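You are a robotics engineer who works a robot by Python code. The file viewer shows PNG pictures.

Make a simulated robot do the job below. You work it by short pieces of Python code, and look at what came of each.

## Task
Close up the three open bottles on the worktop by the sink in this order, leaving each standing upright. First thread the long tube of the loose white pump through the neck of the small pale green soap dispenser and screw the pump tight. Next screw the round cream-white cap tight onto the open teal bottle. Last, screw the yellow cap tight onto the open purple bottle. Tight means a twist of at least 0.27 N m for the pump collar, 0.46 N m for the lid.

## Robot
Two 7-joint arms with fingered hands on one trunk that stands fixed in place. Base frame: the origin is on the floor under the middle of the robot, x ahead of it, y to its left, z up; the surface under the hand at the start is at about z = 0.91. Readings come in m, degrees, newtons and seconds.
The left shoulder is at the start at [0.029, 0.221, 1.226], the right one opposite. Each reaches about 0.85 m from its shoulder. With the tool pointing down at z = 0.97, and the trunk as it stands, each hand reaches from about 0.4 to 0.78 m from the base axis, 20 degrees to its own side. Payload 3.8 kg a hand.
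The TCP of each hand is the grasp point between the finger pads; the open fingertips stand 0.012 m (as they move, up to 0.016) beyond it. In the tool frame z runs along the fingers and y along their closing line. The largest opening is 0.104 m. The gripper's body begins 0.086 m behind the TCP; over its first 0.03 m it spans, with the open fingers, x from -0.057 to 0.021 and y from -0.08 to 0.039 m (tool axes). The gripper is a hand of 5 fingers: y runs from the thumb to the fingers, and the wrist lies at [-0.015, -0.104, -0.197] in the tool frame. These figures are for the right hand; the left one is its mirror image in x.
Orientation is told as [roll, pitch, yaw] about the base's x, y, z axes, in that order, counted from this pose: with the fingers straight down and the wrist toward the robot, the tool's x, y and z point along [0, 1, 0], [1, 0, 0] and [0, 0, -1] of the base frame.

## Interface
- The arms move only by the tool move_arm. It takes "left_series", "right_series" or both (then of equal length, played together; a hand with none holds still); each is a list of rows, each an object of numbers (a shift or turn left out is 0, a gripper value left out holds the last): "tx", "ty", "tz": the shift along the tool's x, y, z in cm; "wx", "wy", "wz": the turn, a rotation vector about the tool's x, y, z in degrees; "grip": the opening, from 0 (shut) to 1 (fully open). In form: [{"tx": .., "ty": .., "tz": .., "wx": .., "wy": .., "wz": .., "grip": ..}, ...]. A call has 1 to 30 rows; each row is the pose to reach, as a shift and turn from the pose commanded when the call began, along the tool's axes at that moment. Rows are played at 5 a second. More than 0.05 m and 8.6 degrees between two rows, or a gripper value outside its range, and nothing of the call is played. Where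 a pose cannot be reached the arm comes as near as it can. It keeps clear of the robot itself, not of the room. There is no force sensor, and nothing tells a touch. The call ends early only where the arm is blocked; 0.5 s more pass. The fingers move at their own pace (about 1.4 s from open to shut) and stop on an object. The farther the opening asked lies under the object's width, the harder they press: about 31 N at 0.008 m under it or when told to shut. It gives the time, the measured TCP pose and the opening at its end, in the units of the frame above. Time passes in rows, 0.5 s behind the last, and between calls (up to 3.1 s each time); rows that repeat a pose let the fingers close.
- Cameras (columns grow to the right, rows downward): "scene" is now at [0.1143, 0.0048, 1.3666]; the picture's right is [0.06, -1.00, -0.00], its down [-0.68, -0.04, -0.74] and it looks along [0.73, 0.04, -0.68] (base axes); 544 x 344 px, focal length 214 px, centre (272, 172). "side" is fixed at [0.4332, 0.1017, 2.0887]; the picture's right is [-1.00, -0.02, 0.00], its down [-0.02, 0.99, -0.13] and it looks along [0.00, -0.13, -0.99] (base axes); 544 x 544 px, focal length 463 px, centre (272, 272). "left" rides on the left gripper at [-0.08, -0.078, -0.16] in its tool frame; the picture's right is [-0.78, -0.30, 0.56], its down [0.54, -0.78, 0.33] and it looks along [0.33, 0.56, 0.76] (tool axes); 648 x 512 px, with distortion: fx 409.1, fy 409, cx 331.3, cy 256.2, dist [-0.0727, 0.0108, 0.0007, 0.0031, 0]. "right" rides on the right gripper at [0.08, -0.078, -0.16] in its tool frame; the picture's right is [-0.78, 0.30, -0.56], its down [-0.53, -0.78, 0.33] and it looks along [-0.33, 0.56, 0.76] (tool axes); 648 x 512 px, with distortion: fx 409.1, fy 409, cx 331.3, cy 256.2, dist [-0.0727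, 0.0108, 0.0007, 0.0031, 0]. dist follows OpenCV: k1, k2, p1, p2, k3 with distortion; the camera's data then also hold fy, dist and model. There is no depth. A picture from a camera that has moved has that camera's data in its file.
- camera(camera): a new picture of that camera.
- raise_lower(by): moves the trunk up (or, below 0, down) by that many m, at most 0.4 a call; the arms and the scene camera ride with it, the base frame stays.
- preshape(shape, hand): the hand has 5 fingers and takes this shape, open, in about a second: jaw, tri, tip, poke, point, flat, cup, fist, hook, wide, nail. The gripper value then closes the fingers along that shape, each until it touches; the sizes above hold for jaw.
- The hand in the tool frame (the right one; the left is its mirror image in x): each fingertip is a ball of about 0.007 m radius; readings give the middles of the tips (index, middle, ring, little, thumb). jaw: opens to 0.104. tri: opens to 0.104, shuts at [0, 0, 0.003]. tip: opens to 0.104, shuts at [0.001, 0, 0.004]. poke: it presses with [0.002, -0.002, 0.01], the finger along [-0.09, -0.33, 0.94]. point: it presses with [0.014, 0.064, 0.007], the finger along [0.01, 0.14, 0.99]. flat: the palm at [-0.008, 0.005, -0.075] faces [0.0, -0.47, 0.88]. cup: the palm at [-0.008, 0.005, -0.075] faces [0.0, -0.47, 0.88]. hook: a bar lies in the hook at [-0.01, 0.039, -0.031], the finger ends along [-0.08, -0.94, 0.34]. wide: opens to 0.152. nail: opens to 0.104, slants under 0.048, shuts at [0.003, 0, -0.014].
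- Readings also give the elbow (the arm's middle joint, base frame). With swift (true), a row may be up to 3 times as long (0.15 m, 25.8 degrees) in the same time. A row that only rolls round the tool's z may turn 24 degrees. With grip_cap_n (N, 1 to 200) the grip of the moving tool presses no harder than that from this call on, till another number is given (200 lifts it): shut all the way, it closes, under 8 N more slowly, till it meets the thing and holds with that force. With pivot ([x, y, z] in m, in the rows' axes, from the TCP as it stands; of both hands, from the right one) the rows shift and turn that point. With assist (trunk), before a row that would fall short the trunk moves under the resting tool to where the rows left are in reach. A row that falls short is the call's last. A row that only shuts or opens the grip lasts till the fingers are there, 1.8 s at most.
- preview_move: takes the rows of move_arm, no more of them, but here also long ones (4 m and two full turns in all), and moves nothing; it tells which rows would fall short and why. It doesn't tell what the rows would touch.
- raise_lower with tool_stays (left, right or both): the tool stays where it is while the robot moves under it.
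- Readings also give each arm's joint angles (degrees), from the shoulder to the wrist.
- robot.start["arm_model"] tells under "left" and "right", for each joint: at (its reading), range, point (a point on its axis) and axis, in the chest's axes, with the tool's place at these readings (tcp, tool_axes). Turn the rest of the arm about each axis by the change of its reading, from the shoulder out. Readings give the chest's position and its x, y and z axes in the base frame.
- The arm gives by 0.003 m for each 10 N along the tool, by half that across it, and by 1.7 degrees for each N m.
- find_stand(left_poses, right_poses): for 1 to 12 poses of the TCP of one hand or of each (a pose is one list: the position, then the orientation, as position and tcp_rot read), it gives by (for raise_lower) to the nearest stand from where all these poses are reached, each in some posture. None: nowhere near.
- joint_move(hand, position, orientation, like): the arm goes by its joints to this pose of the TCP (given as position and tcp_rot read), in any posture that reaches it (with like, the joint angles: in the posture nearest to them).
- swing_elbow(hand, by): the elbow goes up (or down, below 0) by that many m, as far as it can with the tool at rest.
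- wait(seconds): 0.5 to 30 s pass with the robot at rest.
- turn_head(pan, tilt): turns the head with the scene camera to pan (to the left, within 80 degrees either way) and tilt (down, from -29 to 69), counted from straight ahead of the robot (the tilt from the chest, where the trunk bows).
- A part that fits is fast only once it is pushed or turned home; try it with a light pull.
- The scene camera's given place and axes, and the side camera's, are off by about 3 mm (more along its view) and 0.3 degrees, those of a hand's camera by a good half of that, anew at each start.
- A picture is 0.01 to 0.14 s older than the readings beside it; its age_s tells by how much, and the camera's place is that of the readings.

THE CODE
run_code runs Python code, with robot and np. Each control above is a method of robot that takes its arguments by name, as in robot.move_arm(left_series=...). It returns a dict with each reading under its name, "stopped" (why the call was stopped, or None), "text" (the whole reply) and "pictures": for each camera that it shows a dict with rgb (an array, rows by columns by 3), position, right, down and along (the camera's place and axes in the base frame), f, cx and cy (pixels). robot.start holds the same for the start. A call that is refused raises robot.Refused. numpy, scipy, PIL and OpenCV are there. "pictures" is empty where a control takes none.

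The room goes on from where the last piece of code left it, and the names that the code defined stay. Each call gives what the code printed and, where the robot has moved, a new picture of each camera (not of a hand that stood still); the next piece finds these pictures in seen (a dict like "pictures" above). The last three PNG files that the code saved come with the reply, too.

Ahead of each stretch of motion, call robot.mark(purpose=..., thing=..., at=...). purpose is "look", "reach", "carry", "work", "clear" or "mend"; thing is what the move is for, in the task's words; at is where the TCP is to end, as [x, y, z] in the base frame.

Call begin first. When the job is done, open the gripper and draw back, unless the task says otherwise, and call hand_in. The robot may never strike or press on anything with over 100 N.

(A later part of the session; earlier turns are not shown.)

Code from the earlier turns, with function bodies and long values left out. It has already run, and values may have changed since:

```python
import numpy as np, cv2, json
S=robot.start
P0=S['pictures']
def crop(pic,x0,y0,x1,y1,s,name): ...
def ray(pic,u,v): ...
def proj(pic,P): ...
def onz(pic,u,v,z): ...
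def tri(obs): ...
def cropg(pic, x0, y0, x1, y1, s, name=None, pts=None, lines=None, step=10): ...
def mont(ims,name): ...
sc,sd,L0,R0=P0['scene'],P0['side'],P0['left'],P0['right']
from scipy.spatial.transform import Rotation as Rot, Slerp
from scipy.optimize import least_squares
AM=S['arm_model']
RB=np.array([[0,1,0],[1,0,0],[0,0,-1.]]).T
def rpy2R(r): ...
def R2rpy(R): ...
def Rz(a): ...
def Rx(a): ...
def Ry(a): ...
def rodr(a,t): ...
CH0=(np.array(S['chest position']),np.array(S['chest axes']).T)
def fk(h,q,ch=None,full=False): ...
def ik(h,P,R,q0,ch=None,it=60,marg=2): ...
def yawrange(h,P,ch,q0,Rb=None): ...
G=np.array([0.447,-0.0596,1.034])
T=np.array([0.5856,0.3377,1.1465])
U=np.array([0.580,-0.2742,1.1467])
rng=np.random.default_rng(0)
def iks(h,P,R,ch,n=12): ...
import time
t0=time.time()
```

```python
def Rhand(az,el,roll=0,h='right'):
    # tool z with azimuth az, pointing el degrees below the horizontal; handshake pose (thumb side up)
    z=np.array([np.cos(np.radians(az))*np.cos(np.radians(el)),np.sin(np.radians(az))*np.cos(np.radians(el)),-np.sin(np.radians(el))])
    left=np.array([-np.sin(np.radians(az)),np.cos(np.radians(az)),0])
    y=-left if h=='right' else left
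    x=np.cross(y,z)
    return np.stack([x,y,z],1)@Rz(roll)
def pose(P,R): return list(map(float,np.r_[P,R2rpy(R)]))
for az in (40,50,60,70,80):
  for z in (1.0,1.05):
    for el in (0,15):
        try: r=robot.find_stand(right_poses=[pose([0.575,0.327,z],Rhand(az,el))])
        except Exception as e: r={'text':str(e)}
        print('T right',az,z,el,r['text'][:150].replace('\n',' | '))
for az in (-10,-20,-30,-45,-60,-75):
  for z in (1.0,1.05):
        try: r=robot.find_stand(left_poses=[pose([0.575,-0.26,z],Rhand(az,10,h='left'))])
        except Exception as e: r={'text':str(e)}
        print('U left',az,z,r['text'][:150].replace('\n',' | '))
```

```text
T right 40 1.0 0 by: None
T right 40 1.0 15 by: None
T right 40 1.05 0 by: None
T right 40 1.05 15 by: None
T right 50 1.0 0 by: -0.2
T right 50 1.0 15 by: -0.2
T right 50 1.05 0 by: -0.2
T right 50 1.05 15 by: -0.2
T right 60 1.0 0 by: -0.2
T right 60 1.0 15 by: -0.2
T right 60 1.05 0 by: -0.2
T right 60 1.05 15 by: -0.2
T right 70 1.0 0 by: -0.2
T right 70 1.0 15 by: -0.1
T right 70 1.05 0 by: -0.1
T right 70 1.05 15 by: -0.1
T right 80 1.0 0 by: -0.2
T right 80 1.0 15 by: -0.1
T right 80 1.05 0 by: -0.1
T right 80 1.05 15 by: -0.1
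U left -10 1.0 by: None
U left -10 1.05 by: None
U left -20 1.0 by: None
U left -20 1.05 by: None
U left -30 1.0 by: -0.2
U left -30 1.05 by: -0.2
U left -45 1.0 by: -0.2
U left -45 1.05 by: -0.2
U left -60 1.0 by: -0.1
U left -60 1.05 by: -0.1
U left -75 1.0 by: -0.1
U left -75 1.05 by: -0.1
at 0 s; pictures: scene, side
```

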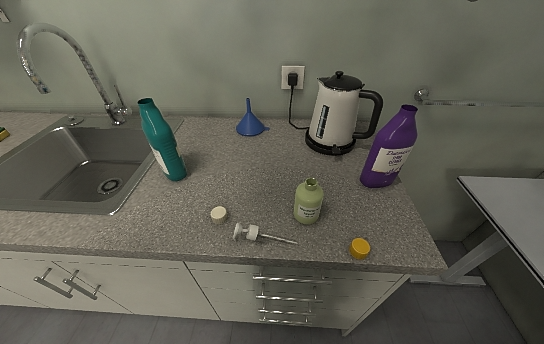

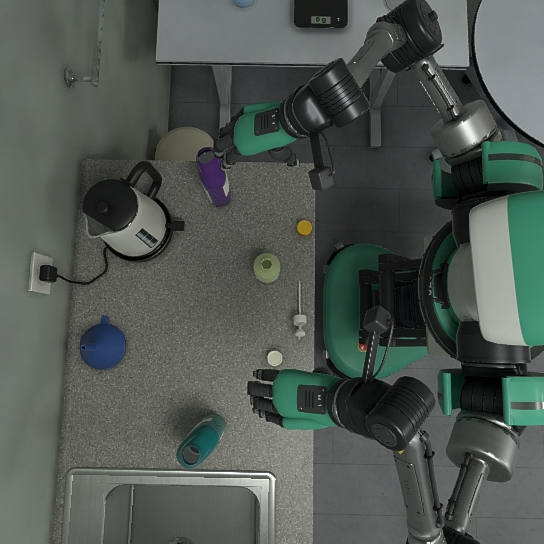

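```python
def mask_col(pic,kind):
    a=np.asarray(pic['rgb']).astype(float); r,g,b=a[...,0],a[...,1],a[...,2]
    if kind=='teal': return ((g-r>12)&(b-r>10))
    if kind=='purple': return ((b-g>12)&(r-g>3))
def rings(c,az,prof,n=48,p=2.4):
    t=np.linspace(0,2*np.pi,n+1); out=[]
    for z,a,b in prof:
        x=a*np.sign(np.cos(t))*np.abs(np.cos(t))**(2/p); y=b*np.sign(np.sin(t))*np.abs(np.sin(t))**(2/p)
        out.append(np.c_[x,y,0*t]@Rz(az).T+[c[0],c[1],z])
    return out
def circ(c,r,n=48,R=np.eye(3)):
    t=np.linspace(0,2*np.pi,n+1); return np.c_[r*np.cos(t),r*np.sin(t),0*t]@R.T+c
prof=[(0.916,0.045,0.024),(0.96,0.047,0.026),(1.02,0.044,0.025),(1.065,0.047,0.026),(1.12,0.022,0.018)]
LT=rings(T,50,prof)+[circ(T,0.017)]
LU=rings(U,-72,prof)+[circ(U,0.017)]
mont([cropg(P0['scene'],130,90,195,190,7,lines=LT),cropg(P0['side'],170,405,235,475,7,lines=LT),cropg(P0['left'],265,275,405,365,5,lines=LT)],'a.png')
mont([cropg(P0['scene'],350,95,425,195,7,lines=LU),cropg(P0['side'],185,140,240,215,7,lines=LU),cropg(P0['right'],200,285,345,380,5,lines=LU)],'b.png')
for nm,uv in dict(kbase=(137,228),kswitch=(184,226),edgeR=(250,161),edgeF=(314,300),sink=(200,469)).items(): print(nm,onz(sd,*uv,0.915))
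```

```text
kbase [ 0.7874 -0.1659  0.915 ]
kswitch [ 0.6659 -0.1732  0.915 ]
edgeR [ 0.4991 -0.3517  0.915 ]
edgeF [0.3282 0.0129 0.915 ]
sink [0.6017 0.4264 0.915 ]
at 0 s; pictures: a.png, b.png
```

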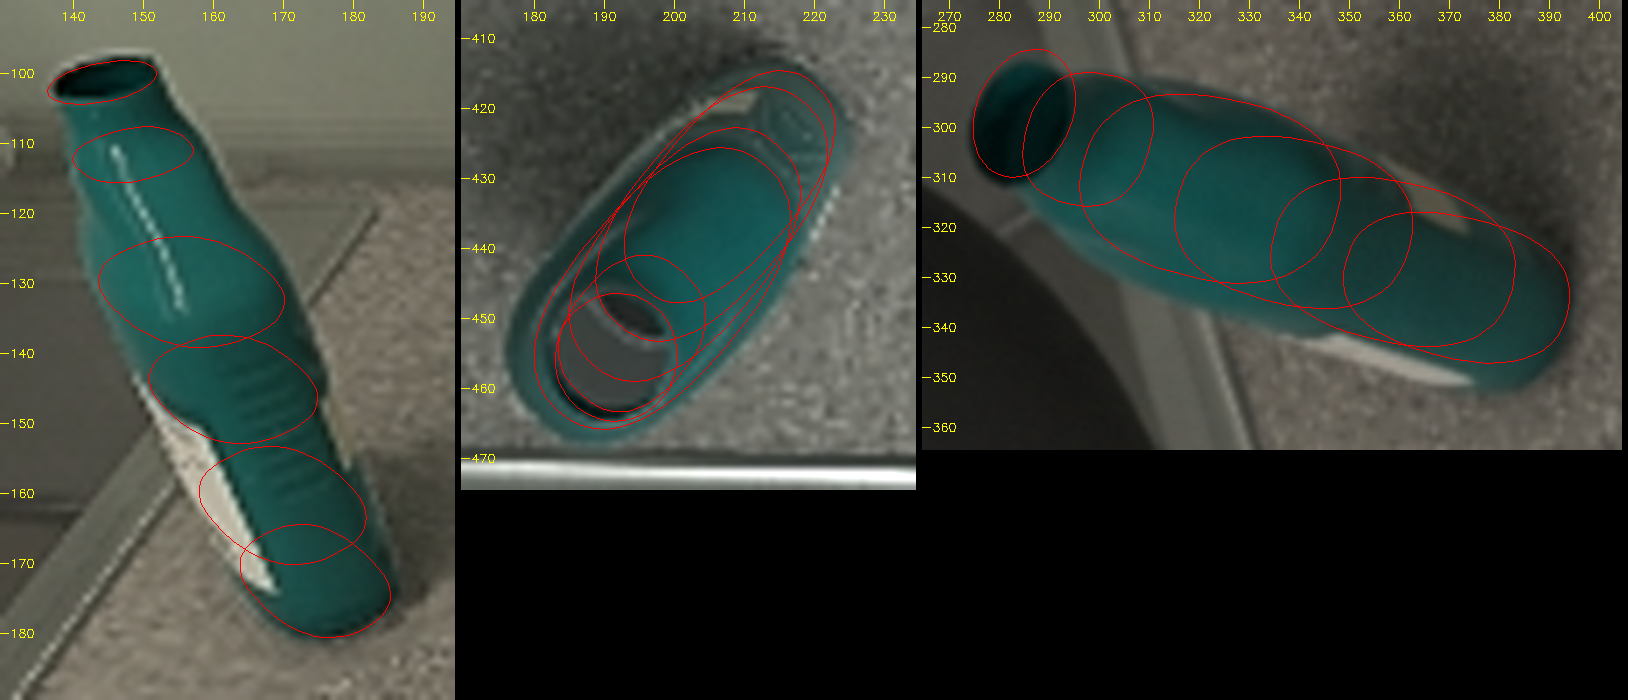

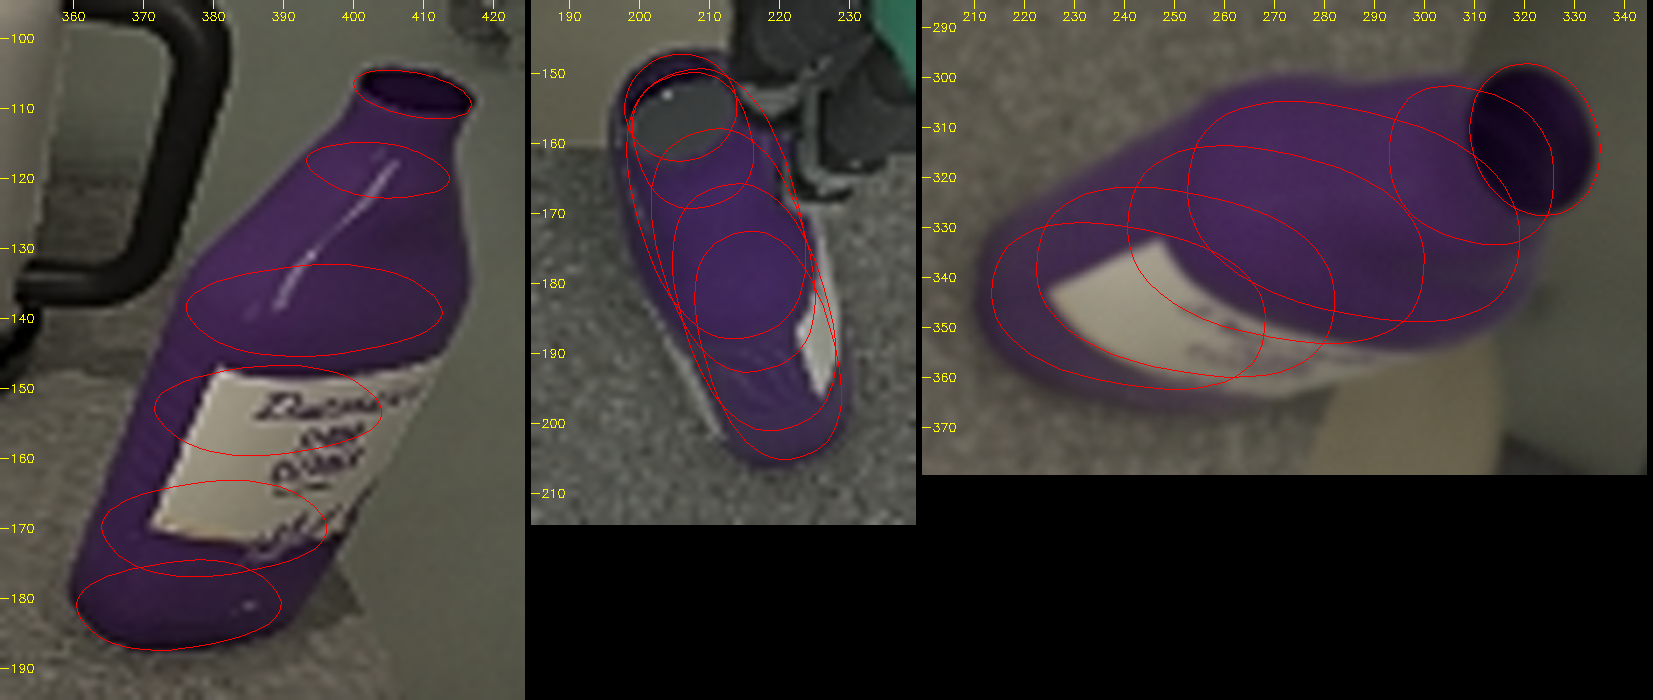

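```python
from scipy.interpolate import CubicSpline, PchipInterpolator
from scipy.spatial.transform import RotationSpline
cmd={h:(np.array(S[h+'_position']),rpy2R(S[h+'_tcp_rot'])) for h in ('left','right')}
last=S; LOG=[]
def meas(h,r=None):
    r=r or last; return np.array(r[h+'_position']),rpy2R(r[h+'_tcp_rot'])
def chest(r=None):
    r=r or last; return (np.array(r['chest position']),np.array(r['chest axes']).T)
def ang(A,B): return np.degrees(Rot.from_matrix(A.T@B).magnitude())
def dense(wps,N=400):
    Ps=np.array([w[0] for w in wps]); Rs=Rot.from_matrix(np.array([w[1] for w in wps]))
    d=[max(np.linalg.norm(Ps[i+1]-Ps[i])/0.04,ang(wps[i][1],wps[i+1][1])/8,1e-3) for i in range(len(wps)-1)]
    s=np.r_[0,np.cumsum(d)]; t=np.linspace(0,s[-1],N)
    P=PchipInterpolator(s,Ps)(t)
    if len(wps)==2: R=Slerp(s,Rs)(t)
    else:
        q=Rs.as_quat()
        for i in range(1,len(q)):
            if q[i]@q[i-1]<0: q[i]*=-1
        R=Rot.from_quat(PchipInterpolator(s,q)(t))
    return P,R
def path(h,wps,v=0.04,w=7.5,n=None,grip=None,gspan=(0,1),ease=(True,True),start=None,vend=None):
    P,R=dense([start or cmd[h]]+list(wps))
    dp=np.linalg.norm(np.diff(P,axis=0),axis=1); da=np.degrees((R[:-1].inv()*R[1:]).magnitude())
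    c=np.r_[0,np.cumsum(np.maximum(dp/v,da/w)+1e-9)]; tot=c[-1]
    ra=[2.5*e for e in ease]
    m=n or max(2,int(np.ceil(tot+sum(ra)/2)))
    ra=[min(x,m/2) for x in ra]
    tt=np.linspace(0,m,2001); vel=np.ones_like(tt)
    if ra[0]: vel=np.minimum(vel,tt/ra[0])
    if ra[1]: vel=np.minimum(vel,(m-tt)/ra[1])
    u=np.r_[0,np.cumsum((vel[1:]+vel[:-1])/2)]; u/=u[-1]
    out=[]; g0=GR[h]
    for k in range(1,m+1):
        x=np.interp(np.interp(k,tt,u)*tot,c,np.arange(len(c))); i=min(int(x),len(c)-2); f=x-i
        p=P[i]*(1-f)+P[i+1]*f; r=Slerp([0,1],R[i:i+2])(min(f,1)).as_matrix()
        g=None if grip is None else g0+(grip-g0)*float(np.clip((k/m-gspan[0])/(gspan[1]-gspan[0]),0,1))
        out.append((p,r,g))
    return out
GR={'left':1.0,'right':1.0}
def rows(h,seq):
    P,R=cmd[h]; o=[]
    for p,r,g in seq:
        t=R.T@(p-P)*100; w=Rot.from_matrix(R.T@r).as_rotvec(degrees=True)
        d=dict(tx=t[0],ty=t[1],tz=t[2],wx=w[0],wy=w[1],wz=w[2])
        if g is not None: d['grip']=g
        o.append({k:round(float(x),4) for k,x in d.items()})
    return o
def pad(a,b):
    n=max(len(a),len(b)); return a+[a[-1]]*(n-len(a)), b+[b[-1]]*(n-len(b))
def kw(left,right):
    if left and right: left,right=pad(left,right)
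    k={}
    if left: k['left_series']=rows('left',left)
    if right: k['right_series']=rows('right',right)
    return k
def prev(left=None,right=None,**o):
    r=robot.preview_move(**kw(left,right),**o); print(r['text']); return r
def status(r=None):
    r=r or last
    print('t',r['time'],'stopped',r['stopped'],'chest',r['chest position'],r['chest axes'][0])
    for h in ('left','right'):
        p,R=meas(h,r); e=Rot.from_matrix(R@cmd[h][1].T).as_rotvec(degrees=True)
        print(h,p,r[h+'_tcp_rot'],'open',r[h+'_opening'],'err mm',((p-cmd[h][0])*1000).round(1),'deg',e.round(2),'q',r[h+'_joint angles'],'elbow',r[h+'_elbow'])
def go(left=None,right=None,**o):
    global last
    r=robot.move_arm(**kw(left,right),**o); last=r; LOG.append(r)
    for h,s in (('left',left),('right',right)):
        if s:
            cmd[h]=(s[-1][0].copy(),s[-1][1].copy())
            gs=[x[2] for x in s if x[2] is not None]
            if gs: GR[h]=gs[-1]
    status()
    extra=[l for l in r['text'].split('\n') if not l.startswith(('left_','right_','time','trunk','chest','head'))]
    if extra: print('\n'.join(extra))
    return r
def track(h,seq,q0=None,ch=None,show=3):
    q=np.array(q0 if q0 is not None else last[h+'_joint angles']); ch=ch or chest()
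    for i,(p,r,g) in enumerate(seq):
        q,e=ik(h,p,r,q,ch)
        if i%show==0 or i==len(seq)-1 or e>1e-3: print(i,p.round(3),q.round(0),round(e,4),'elbow',fk(h,q,ch,True)[2][3].round(3))
    return q
def frame(a,ref=[1,0,0]):
    a=np.array(a,float);a/=np.linalg.norm(a); y=np.array(ref,float)-a*(a@ref); y/=np.linalg.norm(y); return np.stack([np.cross(y,a),y,a],1)
C0=np.array([0.3657,0.0651,0.953]); a0=np.array([0,-np.cos(np.radians(18.6)),-np.sin(np.radians(18.6))]); F0=frame(a0)
LP=[circ(C0+a0*s,0.0158,R=F0) for s in (-0.0095,0.0095)]+[circ(C0-a0*0.036,0.012,R=F0),np.array([C0-a0*0.04,C0+a0*0.108])]
LG=[circ(np.r_[G[:2],z],r) for z,r in ((0.915,0.031),(0.99,0.0315),(1.017,0.0135),(1.034,0.0135))]
cropg(sc,200,170,330,255,10,'a.png',lines=LP+LG)
mont([cropg(sd,245,245,325,375,7,lines=LP+LG),cropg(L0,560,345,648,415,9,lines=LP)],'b.png')
```

```text
at 0 s; pictures: a.png, b.png
```

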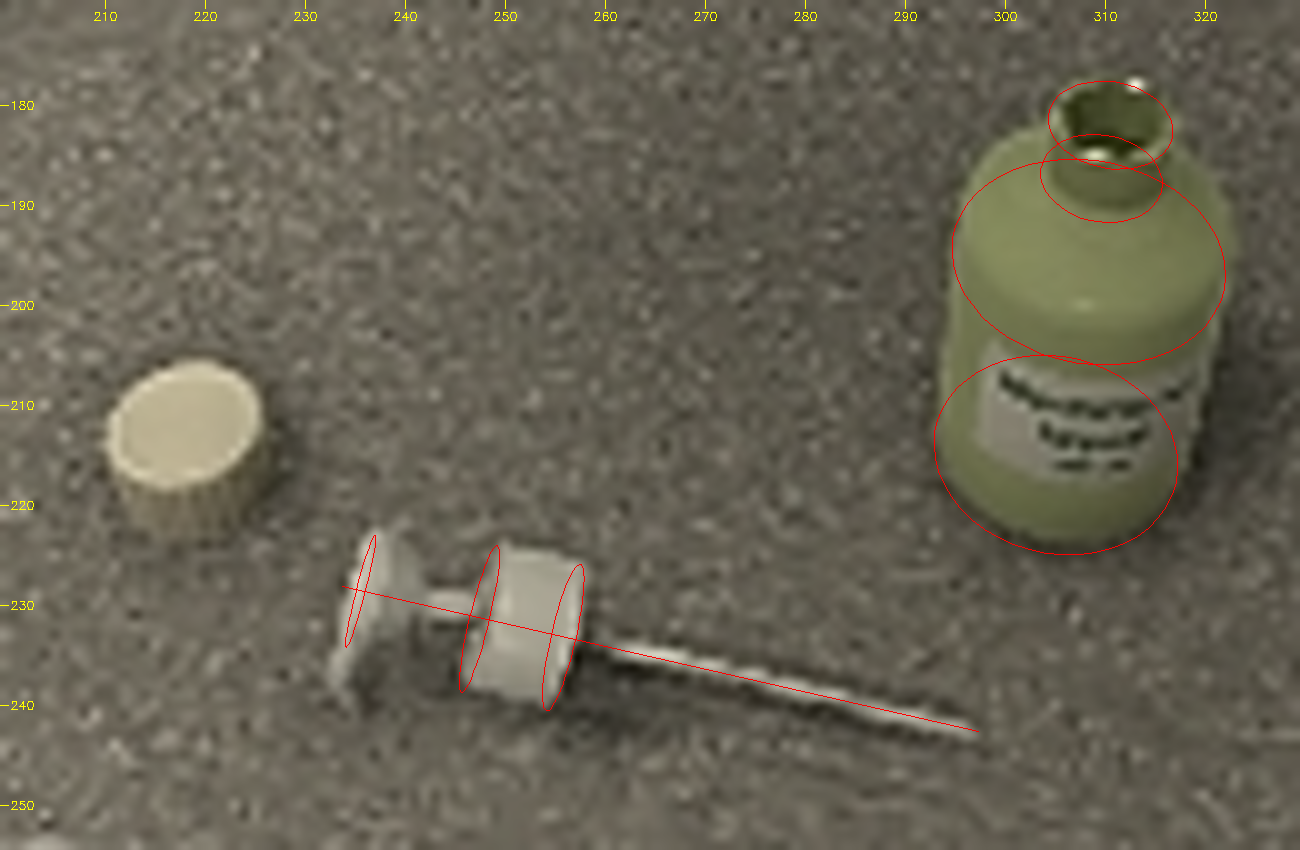

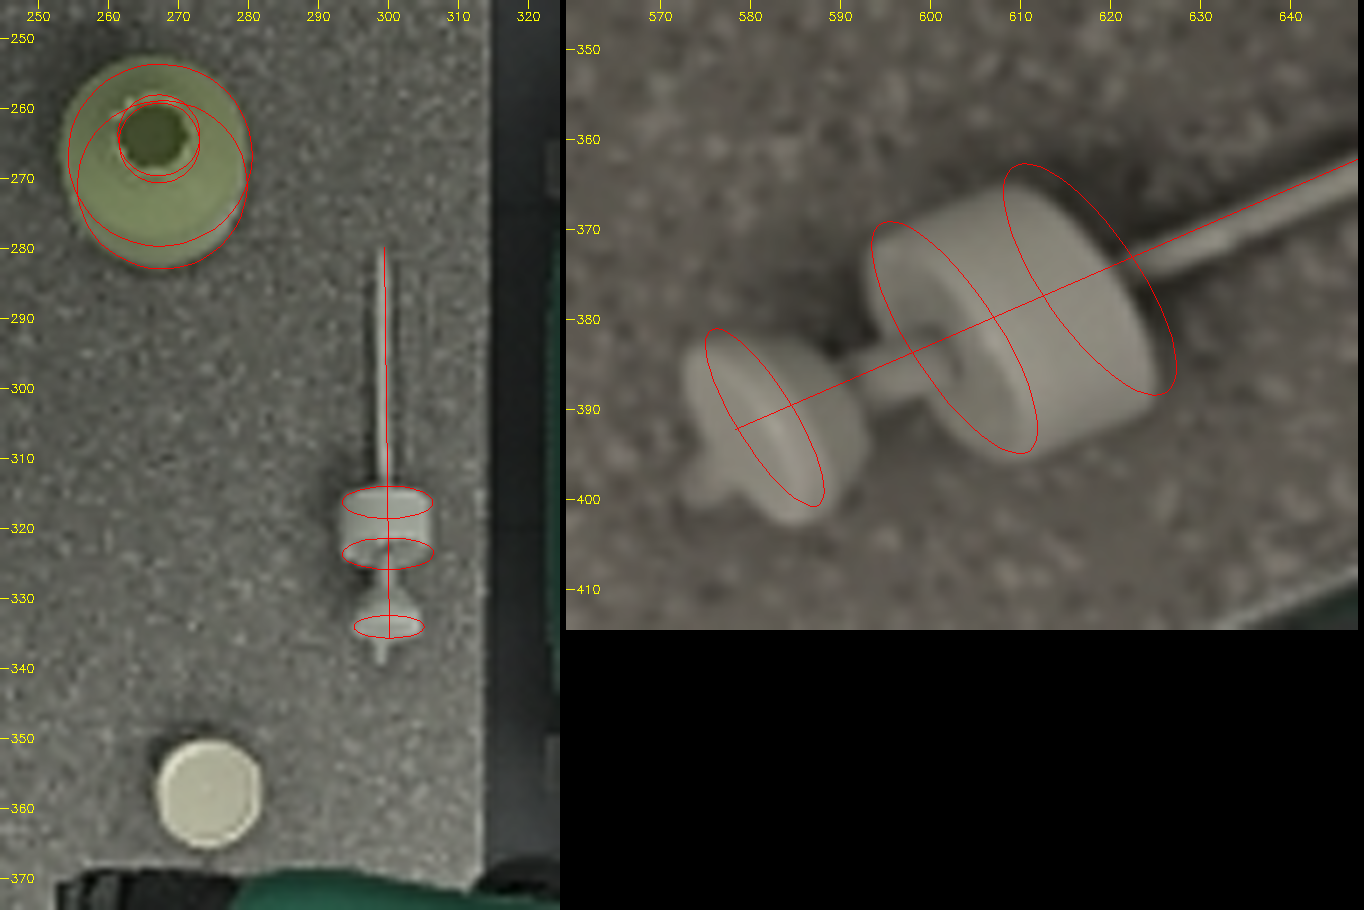

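```python
RL=F0@Rz(30)@Ry(12)
PLg=C0-RL@np.array([0.002,0,0.003])
PLpre=PLg-RL[:,2]*0.055+np.array([0,0,0.03])
RRg=Rhand(95,16); PRg=np.array([0.4475,-0.0597,0.976])
PRpre=PRg-RRg[:,2]*0.05+np.array([0,0,0.03])
print(R2rpy(RL),PLpre,R2rpy(RRg),PRpre)
sl=path('left',[(PLpre,RL)]); sr=path('right',[(PRpre,RRg)])
print(len(sl),len(sr))
ql=track('left',sl); qr=track('right',sr)
prev(left=sl+[(PLg,RL,None)],right=sr+[(PRg,RRg,None)])
# vertical pump frames
def RLv(y): return Rz(y)@RB@Ry(12)
for y0 in (90,60,30,0):
    print('--- y0',y0)
    seq=path('left',[(PLg+[0,0.0,0.06],RL),(np.r_[G[:2],1.16],RLv(y0)),(np.r_[G[:2],1.03],RLv(y0))],start=(PLg,RL),ease=(False,False))
    q=track('left',seq,ql,show=8)
    q=track('left',[(np.r_[G[:2],1.03],RLv(y),None) for y in range(y0,-190,-10)],q,show=4)
```

```text
33.  -21.  -41.   97.  142.  113. -141.] 0.037 elbow [0.177 0.098 1.006]
5 [ 0.447 -0.06   1.03 ] [  33.  -21.  -41.   99.  145.  113. -149.] 0.017 elbow [0.179 0.098 1.007]
8 [ 0.447 -0.06   1.03 ] [  32.  -16.  -40.  108.  162.  108. -170.] 0.0064 elbow [0.18  0.123 0.995]
9 [ 0.447 -0.06   1.03 ] [  30.  -14.  -44.  110.  162.  105. -170.] 0.0468 elbow [0.172 0.131 0.987]
10 [ 0.447 -0.06   1.03 ] [  28.  -11.  -49.  113.  162.  101. -170.] 0.0862 elbow [0.164 0.144 0.978]
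11 [ 0.447 -0.06   1.03 ] [  27.   -6.  -54.  116.  162.   97. -170.] 0.1244 elbow [0.157 0.164 0.969]
12 [ 0.447 -0.06   1.03 ] [  26.   -0.  -59.  120.  162.   91. -170.] 0.1607 elbow [0.151 0.193 0.962]
13 [ 0.447 -0.06   1.03 ] [  25.    8.  -64.  125.  162.   84. -170.] 0.1944 elbow [0.147 0.234 0.959]
14 [ 0.447 -0.06   1.03 ] [  26.   18.  -69.  129.  162.   74. -170.] 0.2248 elbow [0.147 0.285 0.966]
15 [ 0.447 -0.06   1.03 ] [  30.   30.  -74.  132.  162.   61. -170.] 0.2506 elbow [0.152 0.343 0.99 ]
16 [ 0.447 -0.06   1.03 ] [  37.   43.  -82.  133.  162.   44. -170.] 0.2706 elbow [0.161 0.398 1.035]
17 [ 0.447 -0.06   1.03 ] [  52.   53.  -93.  130.  162.   23. -170.] 0.2832 elbow [0.177 0.437 1.095]
20 [ 0.447 -0.06   1.03 ] [ 116.   13. -123.   78.  160.  -63. -108.] 0.0 elbow [0.302 0.264 1.323]
24 [ 0.447 -0.06   1.03 ] [ 108.   -1. -119.   53.  154.  -96. -139.] 0.0 elbow [0.314 0.187 1.286]
--- y0 30
0 [0.364 0.067 0.994] [ 120.   95. -145.  142.  162.   -1.  -50.] 0.0718 elbow [0.031 0.513 1.201]
1 [0.365 0.065 1.032] [ 124.   93. -145.  142.  162.   -1.  -45.] 0.0509 elbow [0.042 0.513 1.206]
2 [0.372 0.055 1.061] [ 104.   81. -126.  142.  143.   15.  -22.] 0.0064 elbow [0.101 0.505 1.222]
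3 [0.379 0.045 1.077] [ 130.   69. -145.  142.  162.   22.  -27.] 0.0208 elbow [0.141 0.487 1.278]
4 [0.385 0.035 1.09 ] [ 130.   61. -145.  142.  162.   31.  -22.] 0.0454 elbow [0.17  0.467 1.3  ]
5 [0.392 0.025 1.1  ] [ 129.   56. -145.  142.  162.   37.  -20.] 0.0782 elbow [0.186 0.454 1.309]
6 [0.398 0.015 1.109] [ 128.   54. -145.  142.  162.   42.  -19.] 0.1132 elbow [0.197 0.446 1.311]
7 [0.404 0.006 1.118] [ 128.   59. -145.  142.  162.   38.  -23.] 0.1514 elbow [0.18  0.461 1.299]
8 [ 0.41  -0.004  1.125] [ 126.   58. -145.  142.  162.   42.  -24.] 0.187 elbow [0.185 0.458 1.297]
9 [ 0.417 -0.013  1.132] [ 124.   59. -145.  142.  162.   44.  -27.] 0.2221 elbow [0.184 0.461 1.291]
10 [ 0.423 -0.023  1.139] [  30.  -21.  -34.  122.  148.  113. -147.] 0.0458 elbow [0.168 0.1   0.999]
11 [ 0.429 -0.032  1.145] [  33.  -21.  -35.  116.  145.  113. -146.] 0.0676 elbow [0.18  0.1   1.006]
12 [ 0.436 -0.043  1.151] [  36.  -21.  -36.  110.  143.  113. -144.] 0.0901 elbow [0.192 0.1   1.015]
13 [ 0.443 -0.053  1.157] [  41.  -21.  -36.  102.  142.  113. -142.] 0.113 elbow [0.207 0.099 1.028]
14 [ 0.447 -0.06   1.144] [  42.  -21.  -37.   98.  141.  113. -141.] 0.1187 elbow [0.21  0.099 1.031]
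15 [ 0.447 -0.06   1.106] [  37.  -21.  -38.   98.  140.  113. -139.] 0.0992 elbow [0.195 0.099 1.018]
16 [ 0.447 -0.06   1.068] [  34.  -21.  -39.   97.  139.  113. -137.] 0.0791 elbow [0.183 0.098 1.009]
17 [ 0.447 -0.06   1.03 ] [  32.  -21.  -40.   95.  139.  113. -134.] 0.0586 elbow [0.175 0.098 1.004]
0 [ 0.447 -0.06   1.03 ] [  32.  -21.  -40.   95.  139.  113. -134.] 0.0586 elbow [0.175 0.098 1.004]
1 [ 0.447 -0.06   1.03 ] [  33.  -21.  -41.   97.  142.  113. -141.] 0.037 elbow [0.177 0.098 1.006]
2 [ 0.447 -0.06   1.03 ] [  33.  -21.  -41.   99.  145.  113. -149.] 0.017 elbow [0.179 0.098 1.007]
4 [ 0.447 -0.06   1.03 ] [  33.  -18.  -40.  105.  156.  110. -164.] 0.0 elbow [0.179 0.111 1.   ]
5 [ 0.447 -0.06   1.03 ] [  32.  -16.  -40.  108.  162.  108. -170.] 0.0064 elbow [0.18  0.123 0.995]
6 [ 0.447 -0.06   1.03 ] [  30.  -14.  -44.  110.  162.  105. -170.] 0.0468 elbow [0.172 0.131 0.987]
7 [ 0.447 -0.06   1.03 ] [  28.  -11.  -49.  113.  162.  101. -170.] 0.0862 elbow [0.164 0.144 0.978]
8 [ 0.447 -0.06   1.03 ] [  27.   -6.  -54.  116.  162.   97. -170.] 0.1244 elbow [0.157 0.164 0.969]
9 [ 0.447 -0.06   1.03 ] [  26.   -0.  -59.  120.  162.   91. -170.] 0.1607 elbow [0.151 0.193 0.962]
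10 [ 0.447 -0.06   1.03 ] [  25.    8.  -64.  125.  162.   84. -170.] 0.1944 elbow [0.147 0.234 0.959]
11 [ 0.447 -0.06   1.03 ] [  26.   18.  -69.  129.  162.   74. -170.] 0.2248 elbow [0.147 0.285 0.966]
12 [ 0.447 -0.06   1.03 ] [  30.   30.  -74.  132.  162.   61. -170.] 0.2506 elbow [0.152 0.343 0.99 ]
13 [ 0.447 -0.06   1.03 ] [  37.   43.  -82.  133.  162.   44. -170.] 0.2706 elbow [0.161 0.398 1.035]
14 [ 0.447 -0.06   1.03 ] [  52.   53.  -93.  130.  162.   23. -170.] 0.2832 elbow [0.177 0.437 1.095]
16 [ 0.447 -0.06   1.03 ] [ 119.   16. -125.   84.  161.  -54. -100.] 0.0 elbow [0.295 0.276 1.336]
20 [ 0.447 -0.06   1.03 ] [ 110.    3. -119.   59.  156.  -88. -131.] 0.0 elbow [0.314 0.209 1.294]
21 [ 0.447 -0.06   1.03 ] [ 108.   -1. -119.   53.  154.  -96. -139.] 0.0 elbow [0.314 0.187 1.286]
--- y0 0
0 [0.364 0.067 0.994] [ 120.   95. -145.  142.  162.   -1.  -50.] 0.0718 elbow [0.031 0.513 1.201]
1 [0.366 0.065 1.032] [ 124.   93. -145.  142.  162.   -1.  -46.] 0.0506 elbow [0.042 0.513 1.207]
2 [0.373 0.053 1.062] [ 107.   81. -128.  142.  145.   14.  -26.] 0.003 elbow [0.102 0.505 1.225]
3 [0.381 0.041 1.079] [ 131.   68. -145.  142.  162.   21.  -30.] 0.015 elbow [0.142 0.485 1.283]
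4 [0.389 0.029 1.093] [ 132.   60. -145.  142.  162.   28.  -27.] 0.0441 elbow [0.17  0.465 1.307]
5 [0.396 0.018 1.105] [ 132.   55. -145.  142.  162.   33.  -26.] 0.0785 elbow [0.186 0.45  1.32 ]
6 [0.404 0.007 1.115] [ 133.   59. -145.  142.  162.   29.  -30.] 0.1176 elbow [0.173 0.462 1.311]
7 [ 0.411 -0.005  1.124] [ 132.   57. -145.  142.  162.   32.  -32.] 0.1534 elbow [0.18  0.456 1.316]
8 [ 0.419 -0.016  1.133] [ 131.   57. -145.  142.  162.   34.  -35.] 0.1887 elbow [0.18  0.457 1.312]
9 [ 0.426 -0.028  1.141] [ 130.   56. -145.  142.  162.   37.  -38.] 0.2248 elbow [0.185 0.454 1.312]
10 [ 0.434 -0.04   1.148] [ 129.   56. -145.  142.  162.   40.  -43.] 0.2603 elbow [0.188 0.453 1.31 ]
11 [ 0.442 -0.052  1.156] [ 127.   56. -145.  142.  162.   44.  -48.] 0.2951 elbow [0.19  0.453 1.305]
12 [ 0.447 -0.06   1.145] [  44.  -21.  -36.  103.  154.  113. -160.] 0.0633 elbow [0.22  0.099 1.04 ]
13 [ 0.447 -0.06   1.107] [  40.  -21.  -38.  103.  152.  113. -160.] 0.0427 elbow [0.204 0.099 1.025]
14 [ 0.447 -0.06   1.068] [  36.  -21.  -39.  103.  150.  113. -159.] 0.0212 elbow [0.191 0.098 1.015]
15 [ 0.447 -0.06   1.03 ] [  34.  -21.  -40.  102.  149.  113. -157.] 0.0 elbow [0.181 0.099 1.007]
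0 [ 0.447 -0.06   1.03 ] [  34.  -21.  -40.  102.  149.  113. -157.] 0.0 elbow [0.181 0.099 1.007]
2 [ 0.447 -0.06   1.03 ] [  32.  -16.  -40.  108.  162.  108. -170.] 0.0064 elbow [0.18  0.123 0.995]
3 [ 0.447 -0.06   1.03 ] [  30.  -14.  -44.  110.  162.  105. -170.] 0.0468 elbow [0.172 0.131 0.987]
4 [ 0.447 -0.06   1.03 ] [  28.  -11.  -49.  113.  162.  101. -170.] 0.0862 elbow [0.164 0.144 0.978]
5 [ 0.447 -0.06   1.03 ] [  27.   -6.  -54.  116.  162.   97. -170.] 0.1244 elbow [0.157 0.164 0.969]
6 [ 0.447 -0.06   1.03 ] [  26.   -0.  -59.  120.  162.   91. -170.] 0.1607 elbow [0.151 0.193 0.962]
7 [ 0.447 -0.06   1.03 ] [  25.    8.  -64.  125.  162.   84. -170.] 0.1944 elbow [0.147 0.234 0.959]
8 [ 0.447 -0.06   1.03 ] [  26.   18.  -69.  129.  162.   74. -170.] 0.2248 elbow [0.147 0.285 0.966]
9 [ 0.447 -0.06   1.03 ] [  30.   30.  -74.  132.  162.   61. -170.] 0.2506 elbow [0.152 0.343 0.99 ]
10 [ 0.447 -0.06   1.03 ] [  37.   43.  -82.  133.  162.   44. -170.] 0.2706 elbow [0.161 0.398 1.035]
11 [ 0.447 -0.06   1.03 ] [  52.   53.  -93.  130.  162.   23. -170.] 0.2832 elbow [0.177 0.437 1.095]
12 [ 0.447 -0.06   1.03 ] [ 123.   17. -128.   90.  162.  -45.  -92.] 0.0 elbow [0.287 0.283 1.35 ]
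16 [ 0.447 -0.06   1.03 ] [ 112.    7. -120.   66.  158.  -80. -123.] 0.0 elbow [0.312 0.229 1.303]
18 [ 0.447 -0.06   1.03 ] [ 108.   -1. -119.   53.  154.  -96. -139.] 0.0 elbow [0.314 0.187 1.286]
at 0 s; pictures: scene, side
```

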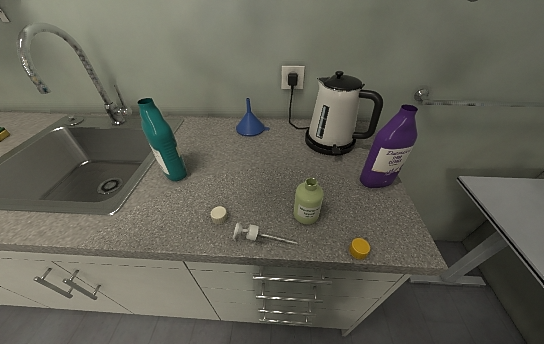

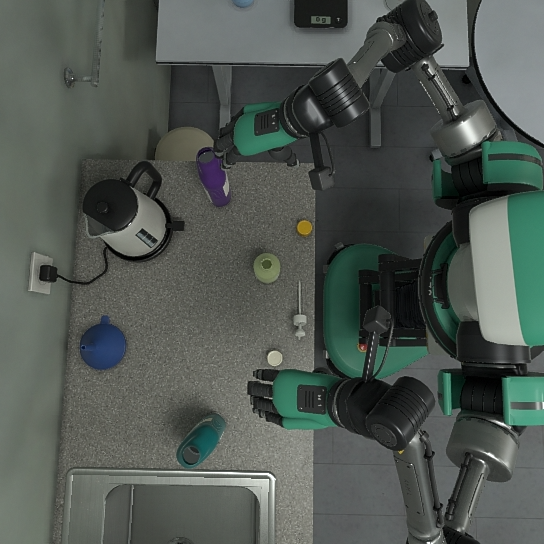

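```python
def track(h,seq,q0=None,ch=None,show=3):
    q=np.array(q0 if q0 is not None else last[h+'_joint angles']); ch=ch or chest()
    for i,(p,r,g) in enumerate(seq):
        q,e=ik(h,p,r,q,ch)
        if i%show==0 or i==len(seq)-1 or e>2e-3: print(i,p.round(3),q.round(0),round(e,4),'elbow',fk(h,q,ch,True)[2][3].round(3))
        if e>2e-3: break
    return q
print(R2rpy(RL),PLpre,R2rpy(RRg),PRpre)
ql=track('left',sl); qr=track('right',sr)
r=prev(left=sl+[(PLg,RL,None)],right=sr+[(PRg,RRg,None)])
print(r.keys())
for q in iks('left',PLg,RL,CH0,15): print(q.round(0),fk('left',q,CH0,True)[2][3].round(3))
```

```text
[-56.7639 -28.2867 -10.4342] [0.3587 0.1146 1.0125] [74.  0.  5.] [ 0.4517 -0.1076  1.0198]
0 [0.396 0.168 1.363] [ 134.   51.  -77.  105.   97. -104.   56.] 0.0 elbow [0.179 0.431 1.365]
3 [0.386 0.153 1.267] [122.  73. -76. 130.  95. -78.  61.] 0.0001 elbow [0.125 0.491 1.286]
5 [0.378 0.142 1.192] [108.  89. -80. 142.  90. -52.  58.] 0.0039 elbow [0.059 0.512 1.24 ]
0 [ 0.46  -0.177  1.347] [ 125.   47.  -74.   97.  -92.  102. -130.] 0.0002 elbow [ 0.211 -0.417  1.348]
3 [ 0.458 -0.16   1.266] [ 112.   62.  -71.  112.  -87.   82. -121.] 0.0 elbow [ 0.18  -0.466  1.286]
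6 [ 0.455 -0.139  1.171] [  94.   77.  -75.  123.  -85.   51. -120.] 0.0 elbow [ 0.123 -0.499  1.235]
9 [ 0.453 -0.119  1.075] [  75.   80.  -82.  122.  -64.   18. -146.] 0.0 elbow [ 0.104 -0.505  1.205]
12 [ 0.452 -0.108  1.02 ] [  18.   65.  -33.  115.  -52.   22. -170.] 0.0 elbow [ 0.086 -0.48   1.1  ]
left hand would fall short: row 7, 8, 9, 10, 11, 12, 13, 14 (row 7: joint 4 at its end (1 is at the shoulder); short by 0.028 m and 5.0 degrees; another posture of the arm reaches the last pose; with assist the robot looks for a place from which the rows are in reach)
left fingertips at the last pose, as now bent (base frame): [[0.41, 0.053, 0.988], [0.42, 0.06, 0.975], [0.428, 0.071, 0.965], [0.431, 0.095, 0.962], [0.312, 0.075, 0.928]]
right fingertips at the last pose, as now bent (base frame): [[0.505, -0.049, 0.982], [0.507, -0.053, 0.965], [0.507, -0.061, 0.95], [0.507, -0.084, 0.941], [0.389, -0.062, 0.976]]
dict_keys(['stopped', 'text', 'left hand would fall short', 'left fingertips at the last pose, as now bent (base frame)', 'right fingertips at the last pose, as now bent (base frame)', 'pictures'])
[ 57.  76. -99. 126.  74.  24.  29.] [0.106 0.496 1.163]
[ 23.  74. -63. 126.  61.  17.  37.] [0.075 0.494 1.132]
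[  66.   75. -109.  126.   77.   26.   27.] [0.115 0.495 1.171]
[  5.  70. -43. 126.  41.  12.  53.] [0.053 0.488 1.109]
[   4.   70.  -42.  126. -141.  -11. -125.] [0.05  0.487 1.106]
[-20.  -4.   9. 126.  77. -65. -25.] [-0.06   0.203  0.948]
[ 43.  76. -84. 126.  70.  21.  31.] [0.094 0.496 1.151]
[  -3.   66.  -34.  126. -162.  -10. -106.] [0.037 0.481 1.092]
[  68.   75. -111.  126.   77.   27.   27.] [0.116 0.495 1.173]
[  98.   67. -144.  126.   87.   38.   24.] [0.159 0.483 1.213]
[-21.  12.   3. 126.  85. -51. -23.] [-0.066  0.283  0.956]
[  5.  70. -44. 126.  42.  12.  53.] [0.053 0.488 1.109]
[  68.   75. -111.  126. -103.  -27. -153.] [0.117 0.495 1.173]
[  87.   71. -132.  126.   83.   33.   25.] [0.139 0.49  1.195]
[  15.   73.  -55.  126. -125.  -15. -138.] [0.067 0.493 1.124]
at 0 s; pictures: scene, side
```

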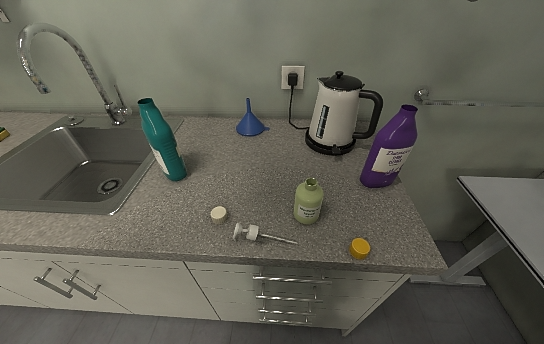

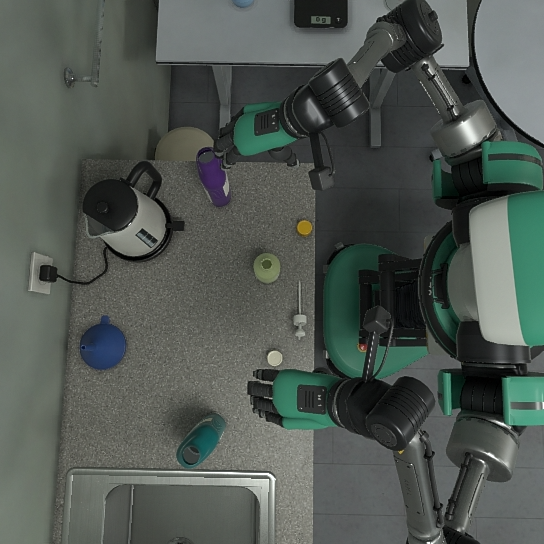

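```python
def ikbest(h,P,R,qref,ch=None,wt=np.array([1,1,1,1,1,1,1.])):
    ch=ch or chest(); rg=np.array(AM[h]['range'])
    def f(q):
        p,r=fk(h,q,ch); return np.r_[(P-p)*1000,300*Rot.from_matrix(R@r.T).as_rotvec(),0.005*wt*(q-qref)]
    s=least_squares(f,np.clip(qref,rg[:,0]+4,rg[:,1]-4),bounds=(rg[:,0]+3,rg[:,1]-3))
    return s.x,np.linalg.norm(s.fun[:6])/1000
def jwps(h,qs,P1,R1,k=8,ch=None,start=None):
    ch=ch or chest(); P0_,R0_=start or cmd[h]
    qs=np.array(qs,float); d=np.r_[0,np.cumsum(np.abs(np.diff(qs,axis=0)).max(1))]; d/=d[-1]
    sp=PchipInterpolator(d,qs) if len(qs)>2 else (lambda t: qs[0]+(qs[1]-qs[0])*t)
    pa,ra=fk(h,qs[0],ch); pb,rb=fk(h,qs[-1],ch)
    ea,eb=P0_-pa,P1-pb; wa,wb=Rot.from_matrix(R0_@ra.T).as_rotvec(),Rot.from_matrix(R1@rb.T).as_rotvec()
    o=[]
    for t in np.linspace(0,1,k+1)[1:]:
        p,r=fk(h,sp(t),ch); o.append((p+ea*(1-t)+eb*t,Rot.from_rotvec(wa*(1-t)+wb*t).as_matrix()@r))
    return o
for q in iks('right',PRg,RRg,CH0,12): print(q.round(0),fk('right',q,CH0,True)[2][3].round(3))
qL1,e=ikbest('left',PLpre,RL,np.array([70,70,-100,126,85,26,30.])); print(qL1,e)
qR1,e=ikbest('right',PRpre,RRg,np.array([60,65,-85,115,-90,-10,-130.])); print(qR1,e)
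sl=path('left',jwps('left',[last['left_joint angles'],qL1],PLpre,RL)); sr=path('right',jwps('right',[last['right_joint angles'],qR1],PRpre,RRg))
for a,b in zip(*pad(sl,sr)): print(a[0].round(3),R2rpy(a[1]).round(0),b[0].round(3),R2rpy(b[1]).round(0))
r=prev(left=sl+[(PLg,RL,None)],right=sr+[(PRg,RRg,None)])
```

```text
[  82.   65. -113.  112. -120.  -16.  -91.] [ 0.172 -0.474  1.184]
[   4.   37.  -16.  112.  -89.   38. -156.] [ 0.058 -0.389  0.988]
[  18.   56.  -39.  112.  -66.   19. -165.] [ 0.095 -0.453  1.059]
[  79.   65. -110.  112. -123.  -16.  -89.] [ 0.169 -0.475  1.179]
[  23.   59.  -45.  112.  -58.   16. -170.] [ 0.104 -0.46   1.073]
[ 33.  63. -58. 112. 143. -11.  -7.] [ 0.119 -0.47   1.099]
[  84.   64. -117.  112. -117.  -18.  -93.] [ 0.176 -0.473  1.189]
[ 32.  62. -56. 112. 141. -12.  -5.] [ 0.118 -0.469  1.097]
[  17.   55.  -37.  112.  -68.   20. -164.] [ 0.094 -0.451  1.055]
[  55.   66.  -83.  112. -161.  -10.  -57.] [ 0.144 -0.477  1.139]
[  22.   58.  -43.  112.  -60.   16. -169.] [ 0.102 -0.459  1.07 ]
[  20.   57.  -40.  112.  -64.   18. -166.] [ 0.098 -0.455  1.063]
[  67.7133   89.9611 -102.3501  133.1339   54.724    21.3227   53.8598] 1.2250498971691006e-06
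[ 102.9257   71.1375 -130.0039  114.6915 -135.845   -19.8954  -69.412 ] 2.591949318346842e-06
[0.403 0.168 1.366] [-1. -0. -0.] [ 0.466 -0.177  1.35 ] [ 1. -1. -1.]
[0.42  0.166 1.352] [-3. -1. -1.] [ 0.485 -0.175  1.338] [ 3. -3. -2.]
[0.445 0.162 1.327] [-6. -3. -2.] [ 0.514 -0.171  1.318] [ 7. -5. -5.]
[0.47  0.159 1.299] [-9. -4. -2.] [ 0.543 -0.168  1.295] [11. -8. -7.]
[0.491 0.155 1.268] [-12.  -6.  -3.] [ 0.569 -0.166  1.269] [ 16. -11.  -9.]
[0.508 0.152 1.235] [-16.  -8.  -5.] [ 0.59  -0.162  1.239] [ 22. -13. -11.]
[0.52  0.149 1.2  ] [-19. -10.  -6.] [ 0.603 -0.157  1.205] [ 28. -14. -11.]
[0.522 0.145 1.162] [-23. -12.  -7.] [ 0.606 -0.15   1.169] [ 35. -14. -11.]
[0.521 0.141 1.125] [-27. -15.  -9.] [ 0.598 -0.142  1.134] [ 41. -14. -10.]
[0.507 0.136 1.091] [-31. -17. -10.] [ 0.582 -0.134  1.104] [ 47. -12.  -8.]
[0.485 0.13  1.061] [-36. -20. -11.] [ 0.56  -0.126  1.078] [ 53. -10.  -5.]
[0.457 0.125 1.038] [-41. -22. -12.] [ 0.534 -0.119  1.057] [59. -7. -3.]
[0.423 0.12  1.022] [-46. -25. -12.] [ 0.505 -0.114  1.04 ] [64. -5. -0.]
[0.389 0.117 1.015] [-52. -27. -11.] [ 0.477 -0.11   1.028] [70. -2.  3.]
[0.366 0.115 1.013] [-56. -28. -11.] [ 0.458 -0.108  1.021] [73. -1.  4.]
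[0.359 0.115 1.012] [-57. -28. -10.] [ 0.452 -0.108  1.02 ] [74.  0.  5.]
every row is in reach
left fingertips at the last pose, as now bent (base frame): [[0.41, 0.053, 0.988], [0.42, 0.06, 0.975], [0.428, 0.071, 0.965], [0.431, 0.095, 0.962], [0.312, 0.075, 0.928]]
right fingertips at the last pose, as now bent (base frame): [[0.505, -0.049, 0.982], [0.507, -0.053, 0.965], [0.507, -0.061, 0.95], [0.507, -0.084, 0.941], [0.389, -0.062, 0.976]]
at 0 s; pictures: scene, side
```

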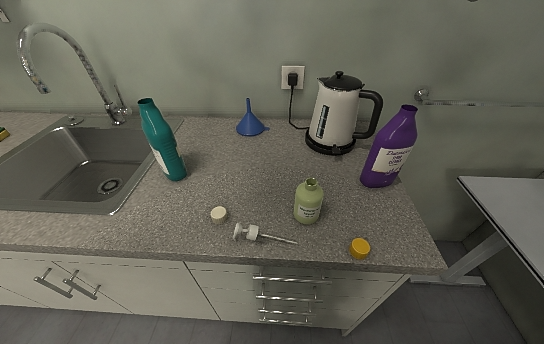

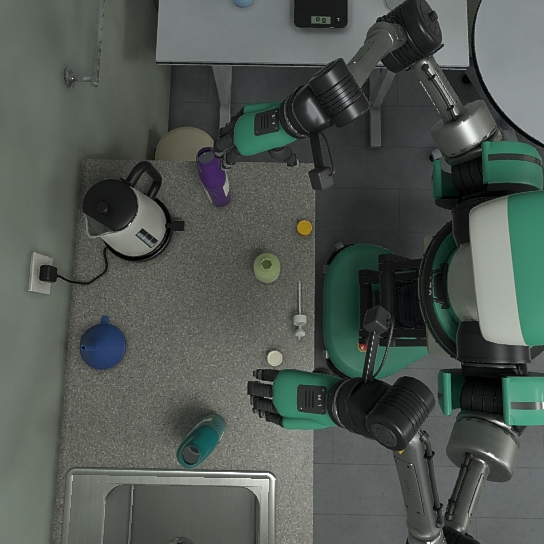

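```python
ZT=0.913
def hand_spheres(h,g=1.0):
    o=0.007+0.052*g; s=[]
    for x,dz in ((0.008,0),(-0.011,0),(-0.029,-0.004),(-0.046,-0.02)):
        s+=[((x,o,0.004+dz),0.008,'tip'),((x,(o+0.03+0.033*g)/2+0.003,-0.018+dz/2),0.009,'fing'),((x,0.035+0.028*g,-0.04),0.011,'fing'),((x,0.03,-0.07),0.013,'knuck')]
    s+=[((0,-o,0.003),0.008,'thumb'),((0,-0.02-0.036*g,-0.028),0.012,'thumb'),((0,-0.03-0.016*g,-0.06),0.017,'thumb'),((0,-0.04,-0.095),0.022,'thumb')]
    for x in (-0.039,-0.017,0.004):
        s+=[((x,0.015,-0.088),0.019,'palm'),((x,-0.015,-0.103),0.02,'palm'),((x*0.8-0.003,-0.04,-0.125),0.025,'palm')]
    s+=[((-0.015,-0.065,-0.155),0.04,'wrist'),((-0.015,-0.104,-0.197),0.047,'wrist'),((0.085,-0.086,-0.172),0.03,'cam'),((0.045,-0.08,-0.165),0.015,'cam')]
    c=np.array([a for a,b,n in s]); 
    if h=='left': c[:,0]*=-1
    return c,np.array([b for a,b,n in s]),[n for a,b,n in s]
def sd_prism(p,c,az,a,b,z0,z1):
    q=(p-np.r_[c[:2],0])@Rz(az); r=min(a,b)
    d=np.hypot(np.maximum(np.abs(q[:,0])-(a-r),0),np.maximum(np.abs(q[:,1])-(b-r),0))-r
    dz=np.maximum(z0-p[:,2],p[:,2]-z1)
    return np.where((d>0)&(dz>0),np.hypot(d,dz),np.maximum(d,dz))
def sd_box(p,lo,hi):
    d=np.maximum(np.array(lo)-p,p-np.array(hi)); return np.linalg.norm(np.maximum(d,0),axis=1)+np.minimum(d.max(1),0)
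def sd_seg(p,a,b,r):
    a=np.array(a);b=np.array(b);t=np.clip((p-a)@(b-a)/((b-a)@(b-a)),0,1); return np.linalg.norm(p-a-t[:,None]*(b-a),axis=1)-r
CC=np.array([0.4254,0.1586,0.9385]);YC=np.array([0.354,-0.169,0.9405])
def tall(c,az): return lambda p: np.min([sd_prism(p,c,az,0.054,0.032,ZT,1.085),sd_prism(p,c,az,0.038,0.027,ZT,1.11),sd_prism(p,c,az,0.025,0.02,ZT,1.125),sd_prism(p,c,0,0.0185,0.0185,ZT,1.15)],0)
OB={'top':lambda p: sd_box(p,[0.327,-0.355,0],[0.95,1.5,ZT]),
 'green':lambda p: np.minimum(sd_prism(p,G,0,0.032,0.032,ZT,1.01),sd_prism(p,G,0,0.014,0.014,ZT,1.034)),
 'teal':tall(T,48),'purple':tall(U,-75),
 'cream':lambda p: sd_prism(p,CC,0,0.019,0.019,ZT,0.94),'yellow':lambda p: sd_prism(p,YC,0,0.019,0.019,ZT,0.941),
 'kettle':lambda p: np.min([sd_prism(p,[0.785,-0.166],0,0.085,0.085,ZT,1.16),sd_prism(p,[0.74,-0.26],65,0.05,0.02,0.96,1.13),sd_prism(p,[0.68,-0.173],0,0.02,0.02,ZT,0.95)],0),
 'pump':lambda p: np.min([sd_seg(p,C0-a0*0.033,C0-a0*0.032,0.013),sd_seg(p,C0,C0+a0*0.001,0.017),sd_seg(p,C0,C0+a0*0.108,0.003),sd_seg(p,C0-a0*0.033,[0.3655,0.11,0.918],0.005)],0)}
def body(h,p,r,g,q=None,ch=None):
    c,rad,nm=hand_spheres(h,g); w=c@r.T+p
    if q is not None:
        pts=fk(h,q,ch or chest(),True)[2]
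        f=np.array([pts[5]+(pts[3]-pts[5])*t for t in np.linspace(0.15,1,7)]); w=np.r_[w,f]; rad=np.r_[rad,[0.04,0.04,0.042,0.045,0.05,0.055,0.06]]; nm=nm+['forearm']*7
    return w,rad,nm
def clear(h,seq,q0=None,ch=None,g=None,lim=0.04,skip=()):
    q=np.array(q0 if q0 is not None else last[h+'_joint angles']); ch=ch or chest(); best={}; g=GR[h] if g is None else g
    for i,(p,r,gg) in enumerate(seq):
        g=g if gg is None else gg
        q,e=ik(h,p,r,q,ch); w,rad,nm=body(h,p,r,g,q,ch)
        for k,f in OB.items():
            if k in skip: continue
            d=f(w)-rad; j=d.argmin()
            if d[j]<best.get(k,(lim,))[0]: best[k]=(round(float(d[j]),3),i,nm[j])
    print(h,'clearances',best,'q end',q.round(0)); return q
mid=(cmd['left'][0]+PLpre)/2+[0.075,-0.005,-0.03]; Rm=Slerp([0,1],Rot.from_matrix([cmd['left'][1],RL]))(0.5).as_matrix()
sl=path('left',[(mid,Rm),(PLpre,RL)],grip=0.6); sr=path('right',[(PRpre,RRg)],n=len(sl))
ql=clear('left',sl); qr=clear('right',sr)
clear('left',path('left',[(PLg,RL)],start=(PLpre,RL),v=0.01),ql,g=0.6); clear('right',path('right',[(PRg,RRg)],start=(PRpre,RRg),v=0.01),qr)
r=prev(left=sl+[(PLg,RL,None)],right=sr+[(PRg,RRg,None)])
def RLv(y): return Rz(y)@RB@Ry(12)
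for y0 in (90,60,30,0):
    print('--- y0',y0)
    r=robot.preview_move(**kw(sl[1::3]+[(PLg,RL,None),(PLg+[0.03,-0.02,0.07],RL,None),(np.r_[G[:2],1.16],RLv(y0),None),(np.r_[G[:2],1.03],RLv(y0),None)]+[(np.r_[G[:2],1.03],RLv(y),None) for y in range(y0-20,-200,-20)],None))
    print(r['text'].split('\n')[0])
```

```text
left clearances {'pump': (0.033, 11, 'thumb')} q end [  74.   90. -109.  133.   55.   21.   54.]
right clearances {'green': (0.035, 12, 'thumb')} q end [  18.   65.  -33.  115.  -52.   22. -170.]
left clearances {'pump': (0.013, 8, 'thumb'), 'cream': (0.018, 9, 'knuck'), 'top': (0.015, 9, 'thumb')} q end [  67.   75. -110.  126.   77.   26.   27.]
right clearances {'green': (0.018, 9, 'thumb'), 'top': (0.015, 9, 'tip'), 'yellow': (0.037, 9, 'palm')} q end [  22.   58.  -43.  112.  -61.   17. -168.]
every row is in reach
left fingertips at the last pose, as now bent (base frame): [[0.41, 0.053, 0.988], [0.42, 0.06, 0.975], [0.428, 0.071, 0.965], [0.431, 0.095, 0.962], [0.312, 0.075, 0.928]]
right fingertips at the last pose, as now bent (base frame): [[0.505, -0.049, 0.982], [0.507, -0.053, 0.965], [0.507, -0.061, 0.95], [0.507, -0.084, 0.941], [0.389, -0.062, 0.976]]
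--- y0 90
left hand would fall short: row 7, 8, 22 (row 7: joint 4 at its end (1 is at the shoulder); short by 0.145 m and 109.0 degrees; another posture of the arm reaches the last pose; with assist the robot looks for a place from which the rows are in reach)
--- y0 60
left hand would fall short: row 7, 8, 9, 20 (row 7: the arm would meet the other arm; short by 0.015 m and 10.0 degrees; another posture of the arm reaches the last pose; with assist the robot looks for a place from which the rows are in reach)
--- y0 30
left hand would fall short: row 19 (row 19: joint 2, 3, 5, 7 at its end (1 is at the shoulder); short by 0.002 m and 35.0 degrees; another posture of the arm reaches the last pose; with assist the robot looks for a place from which the rows are in reach)
--- y0 0
left hand would fall short: row 17 (row 17: joint 2, 3, 5, 7 at its end (1 is at the shoulder); short by 0.001 m and 45.0 degrees; another posture of the arm reaches the last pose; with assist the robot looks for a place from which the rows are in reach)
at 0 s; pictures: scene, side
```

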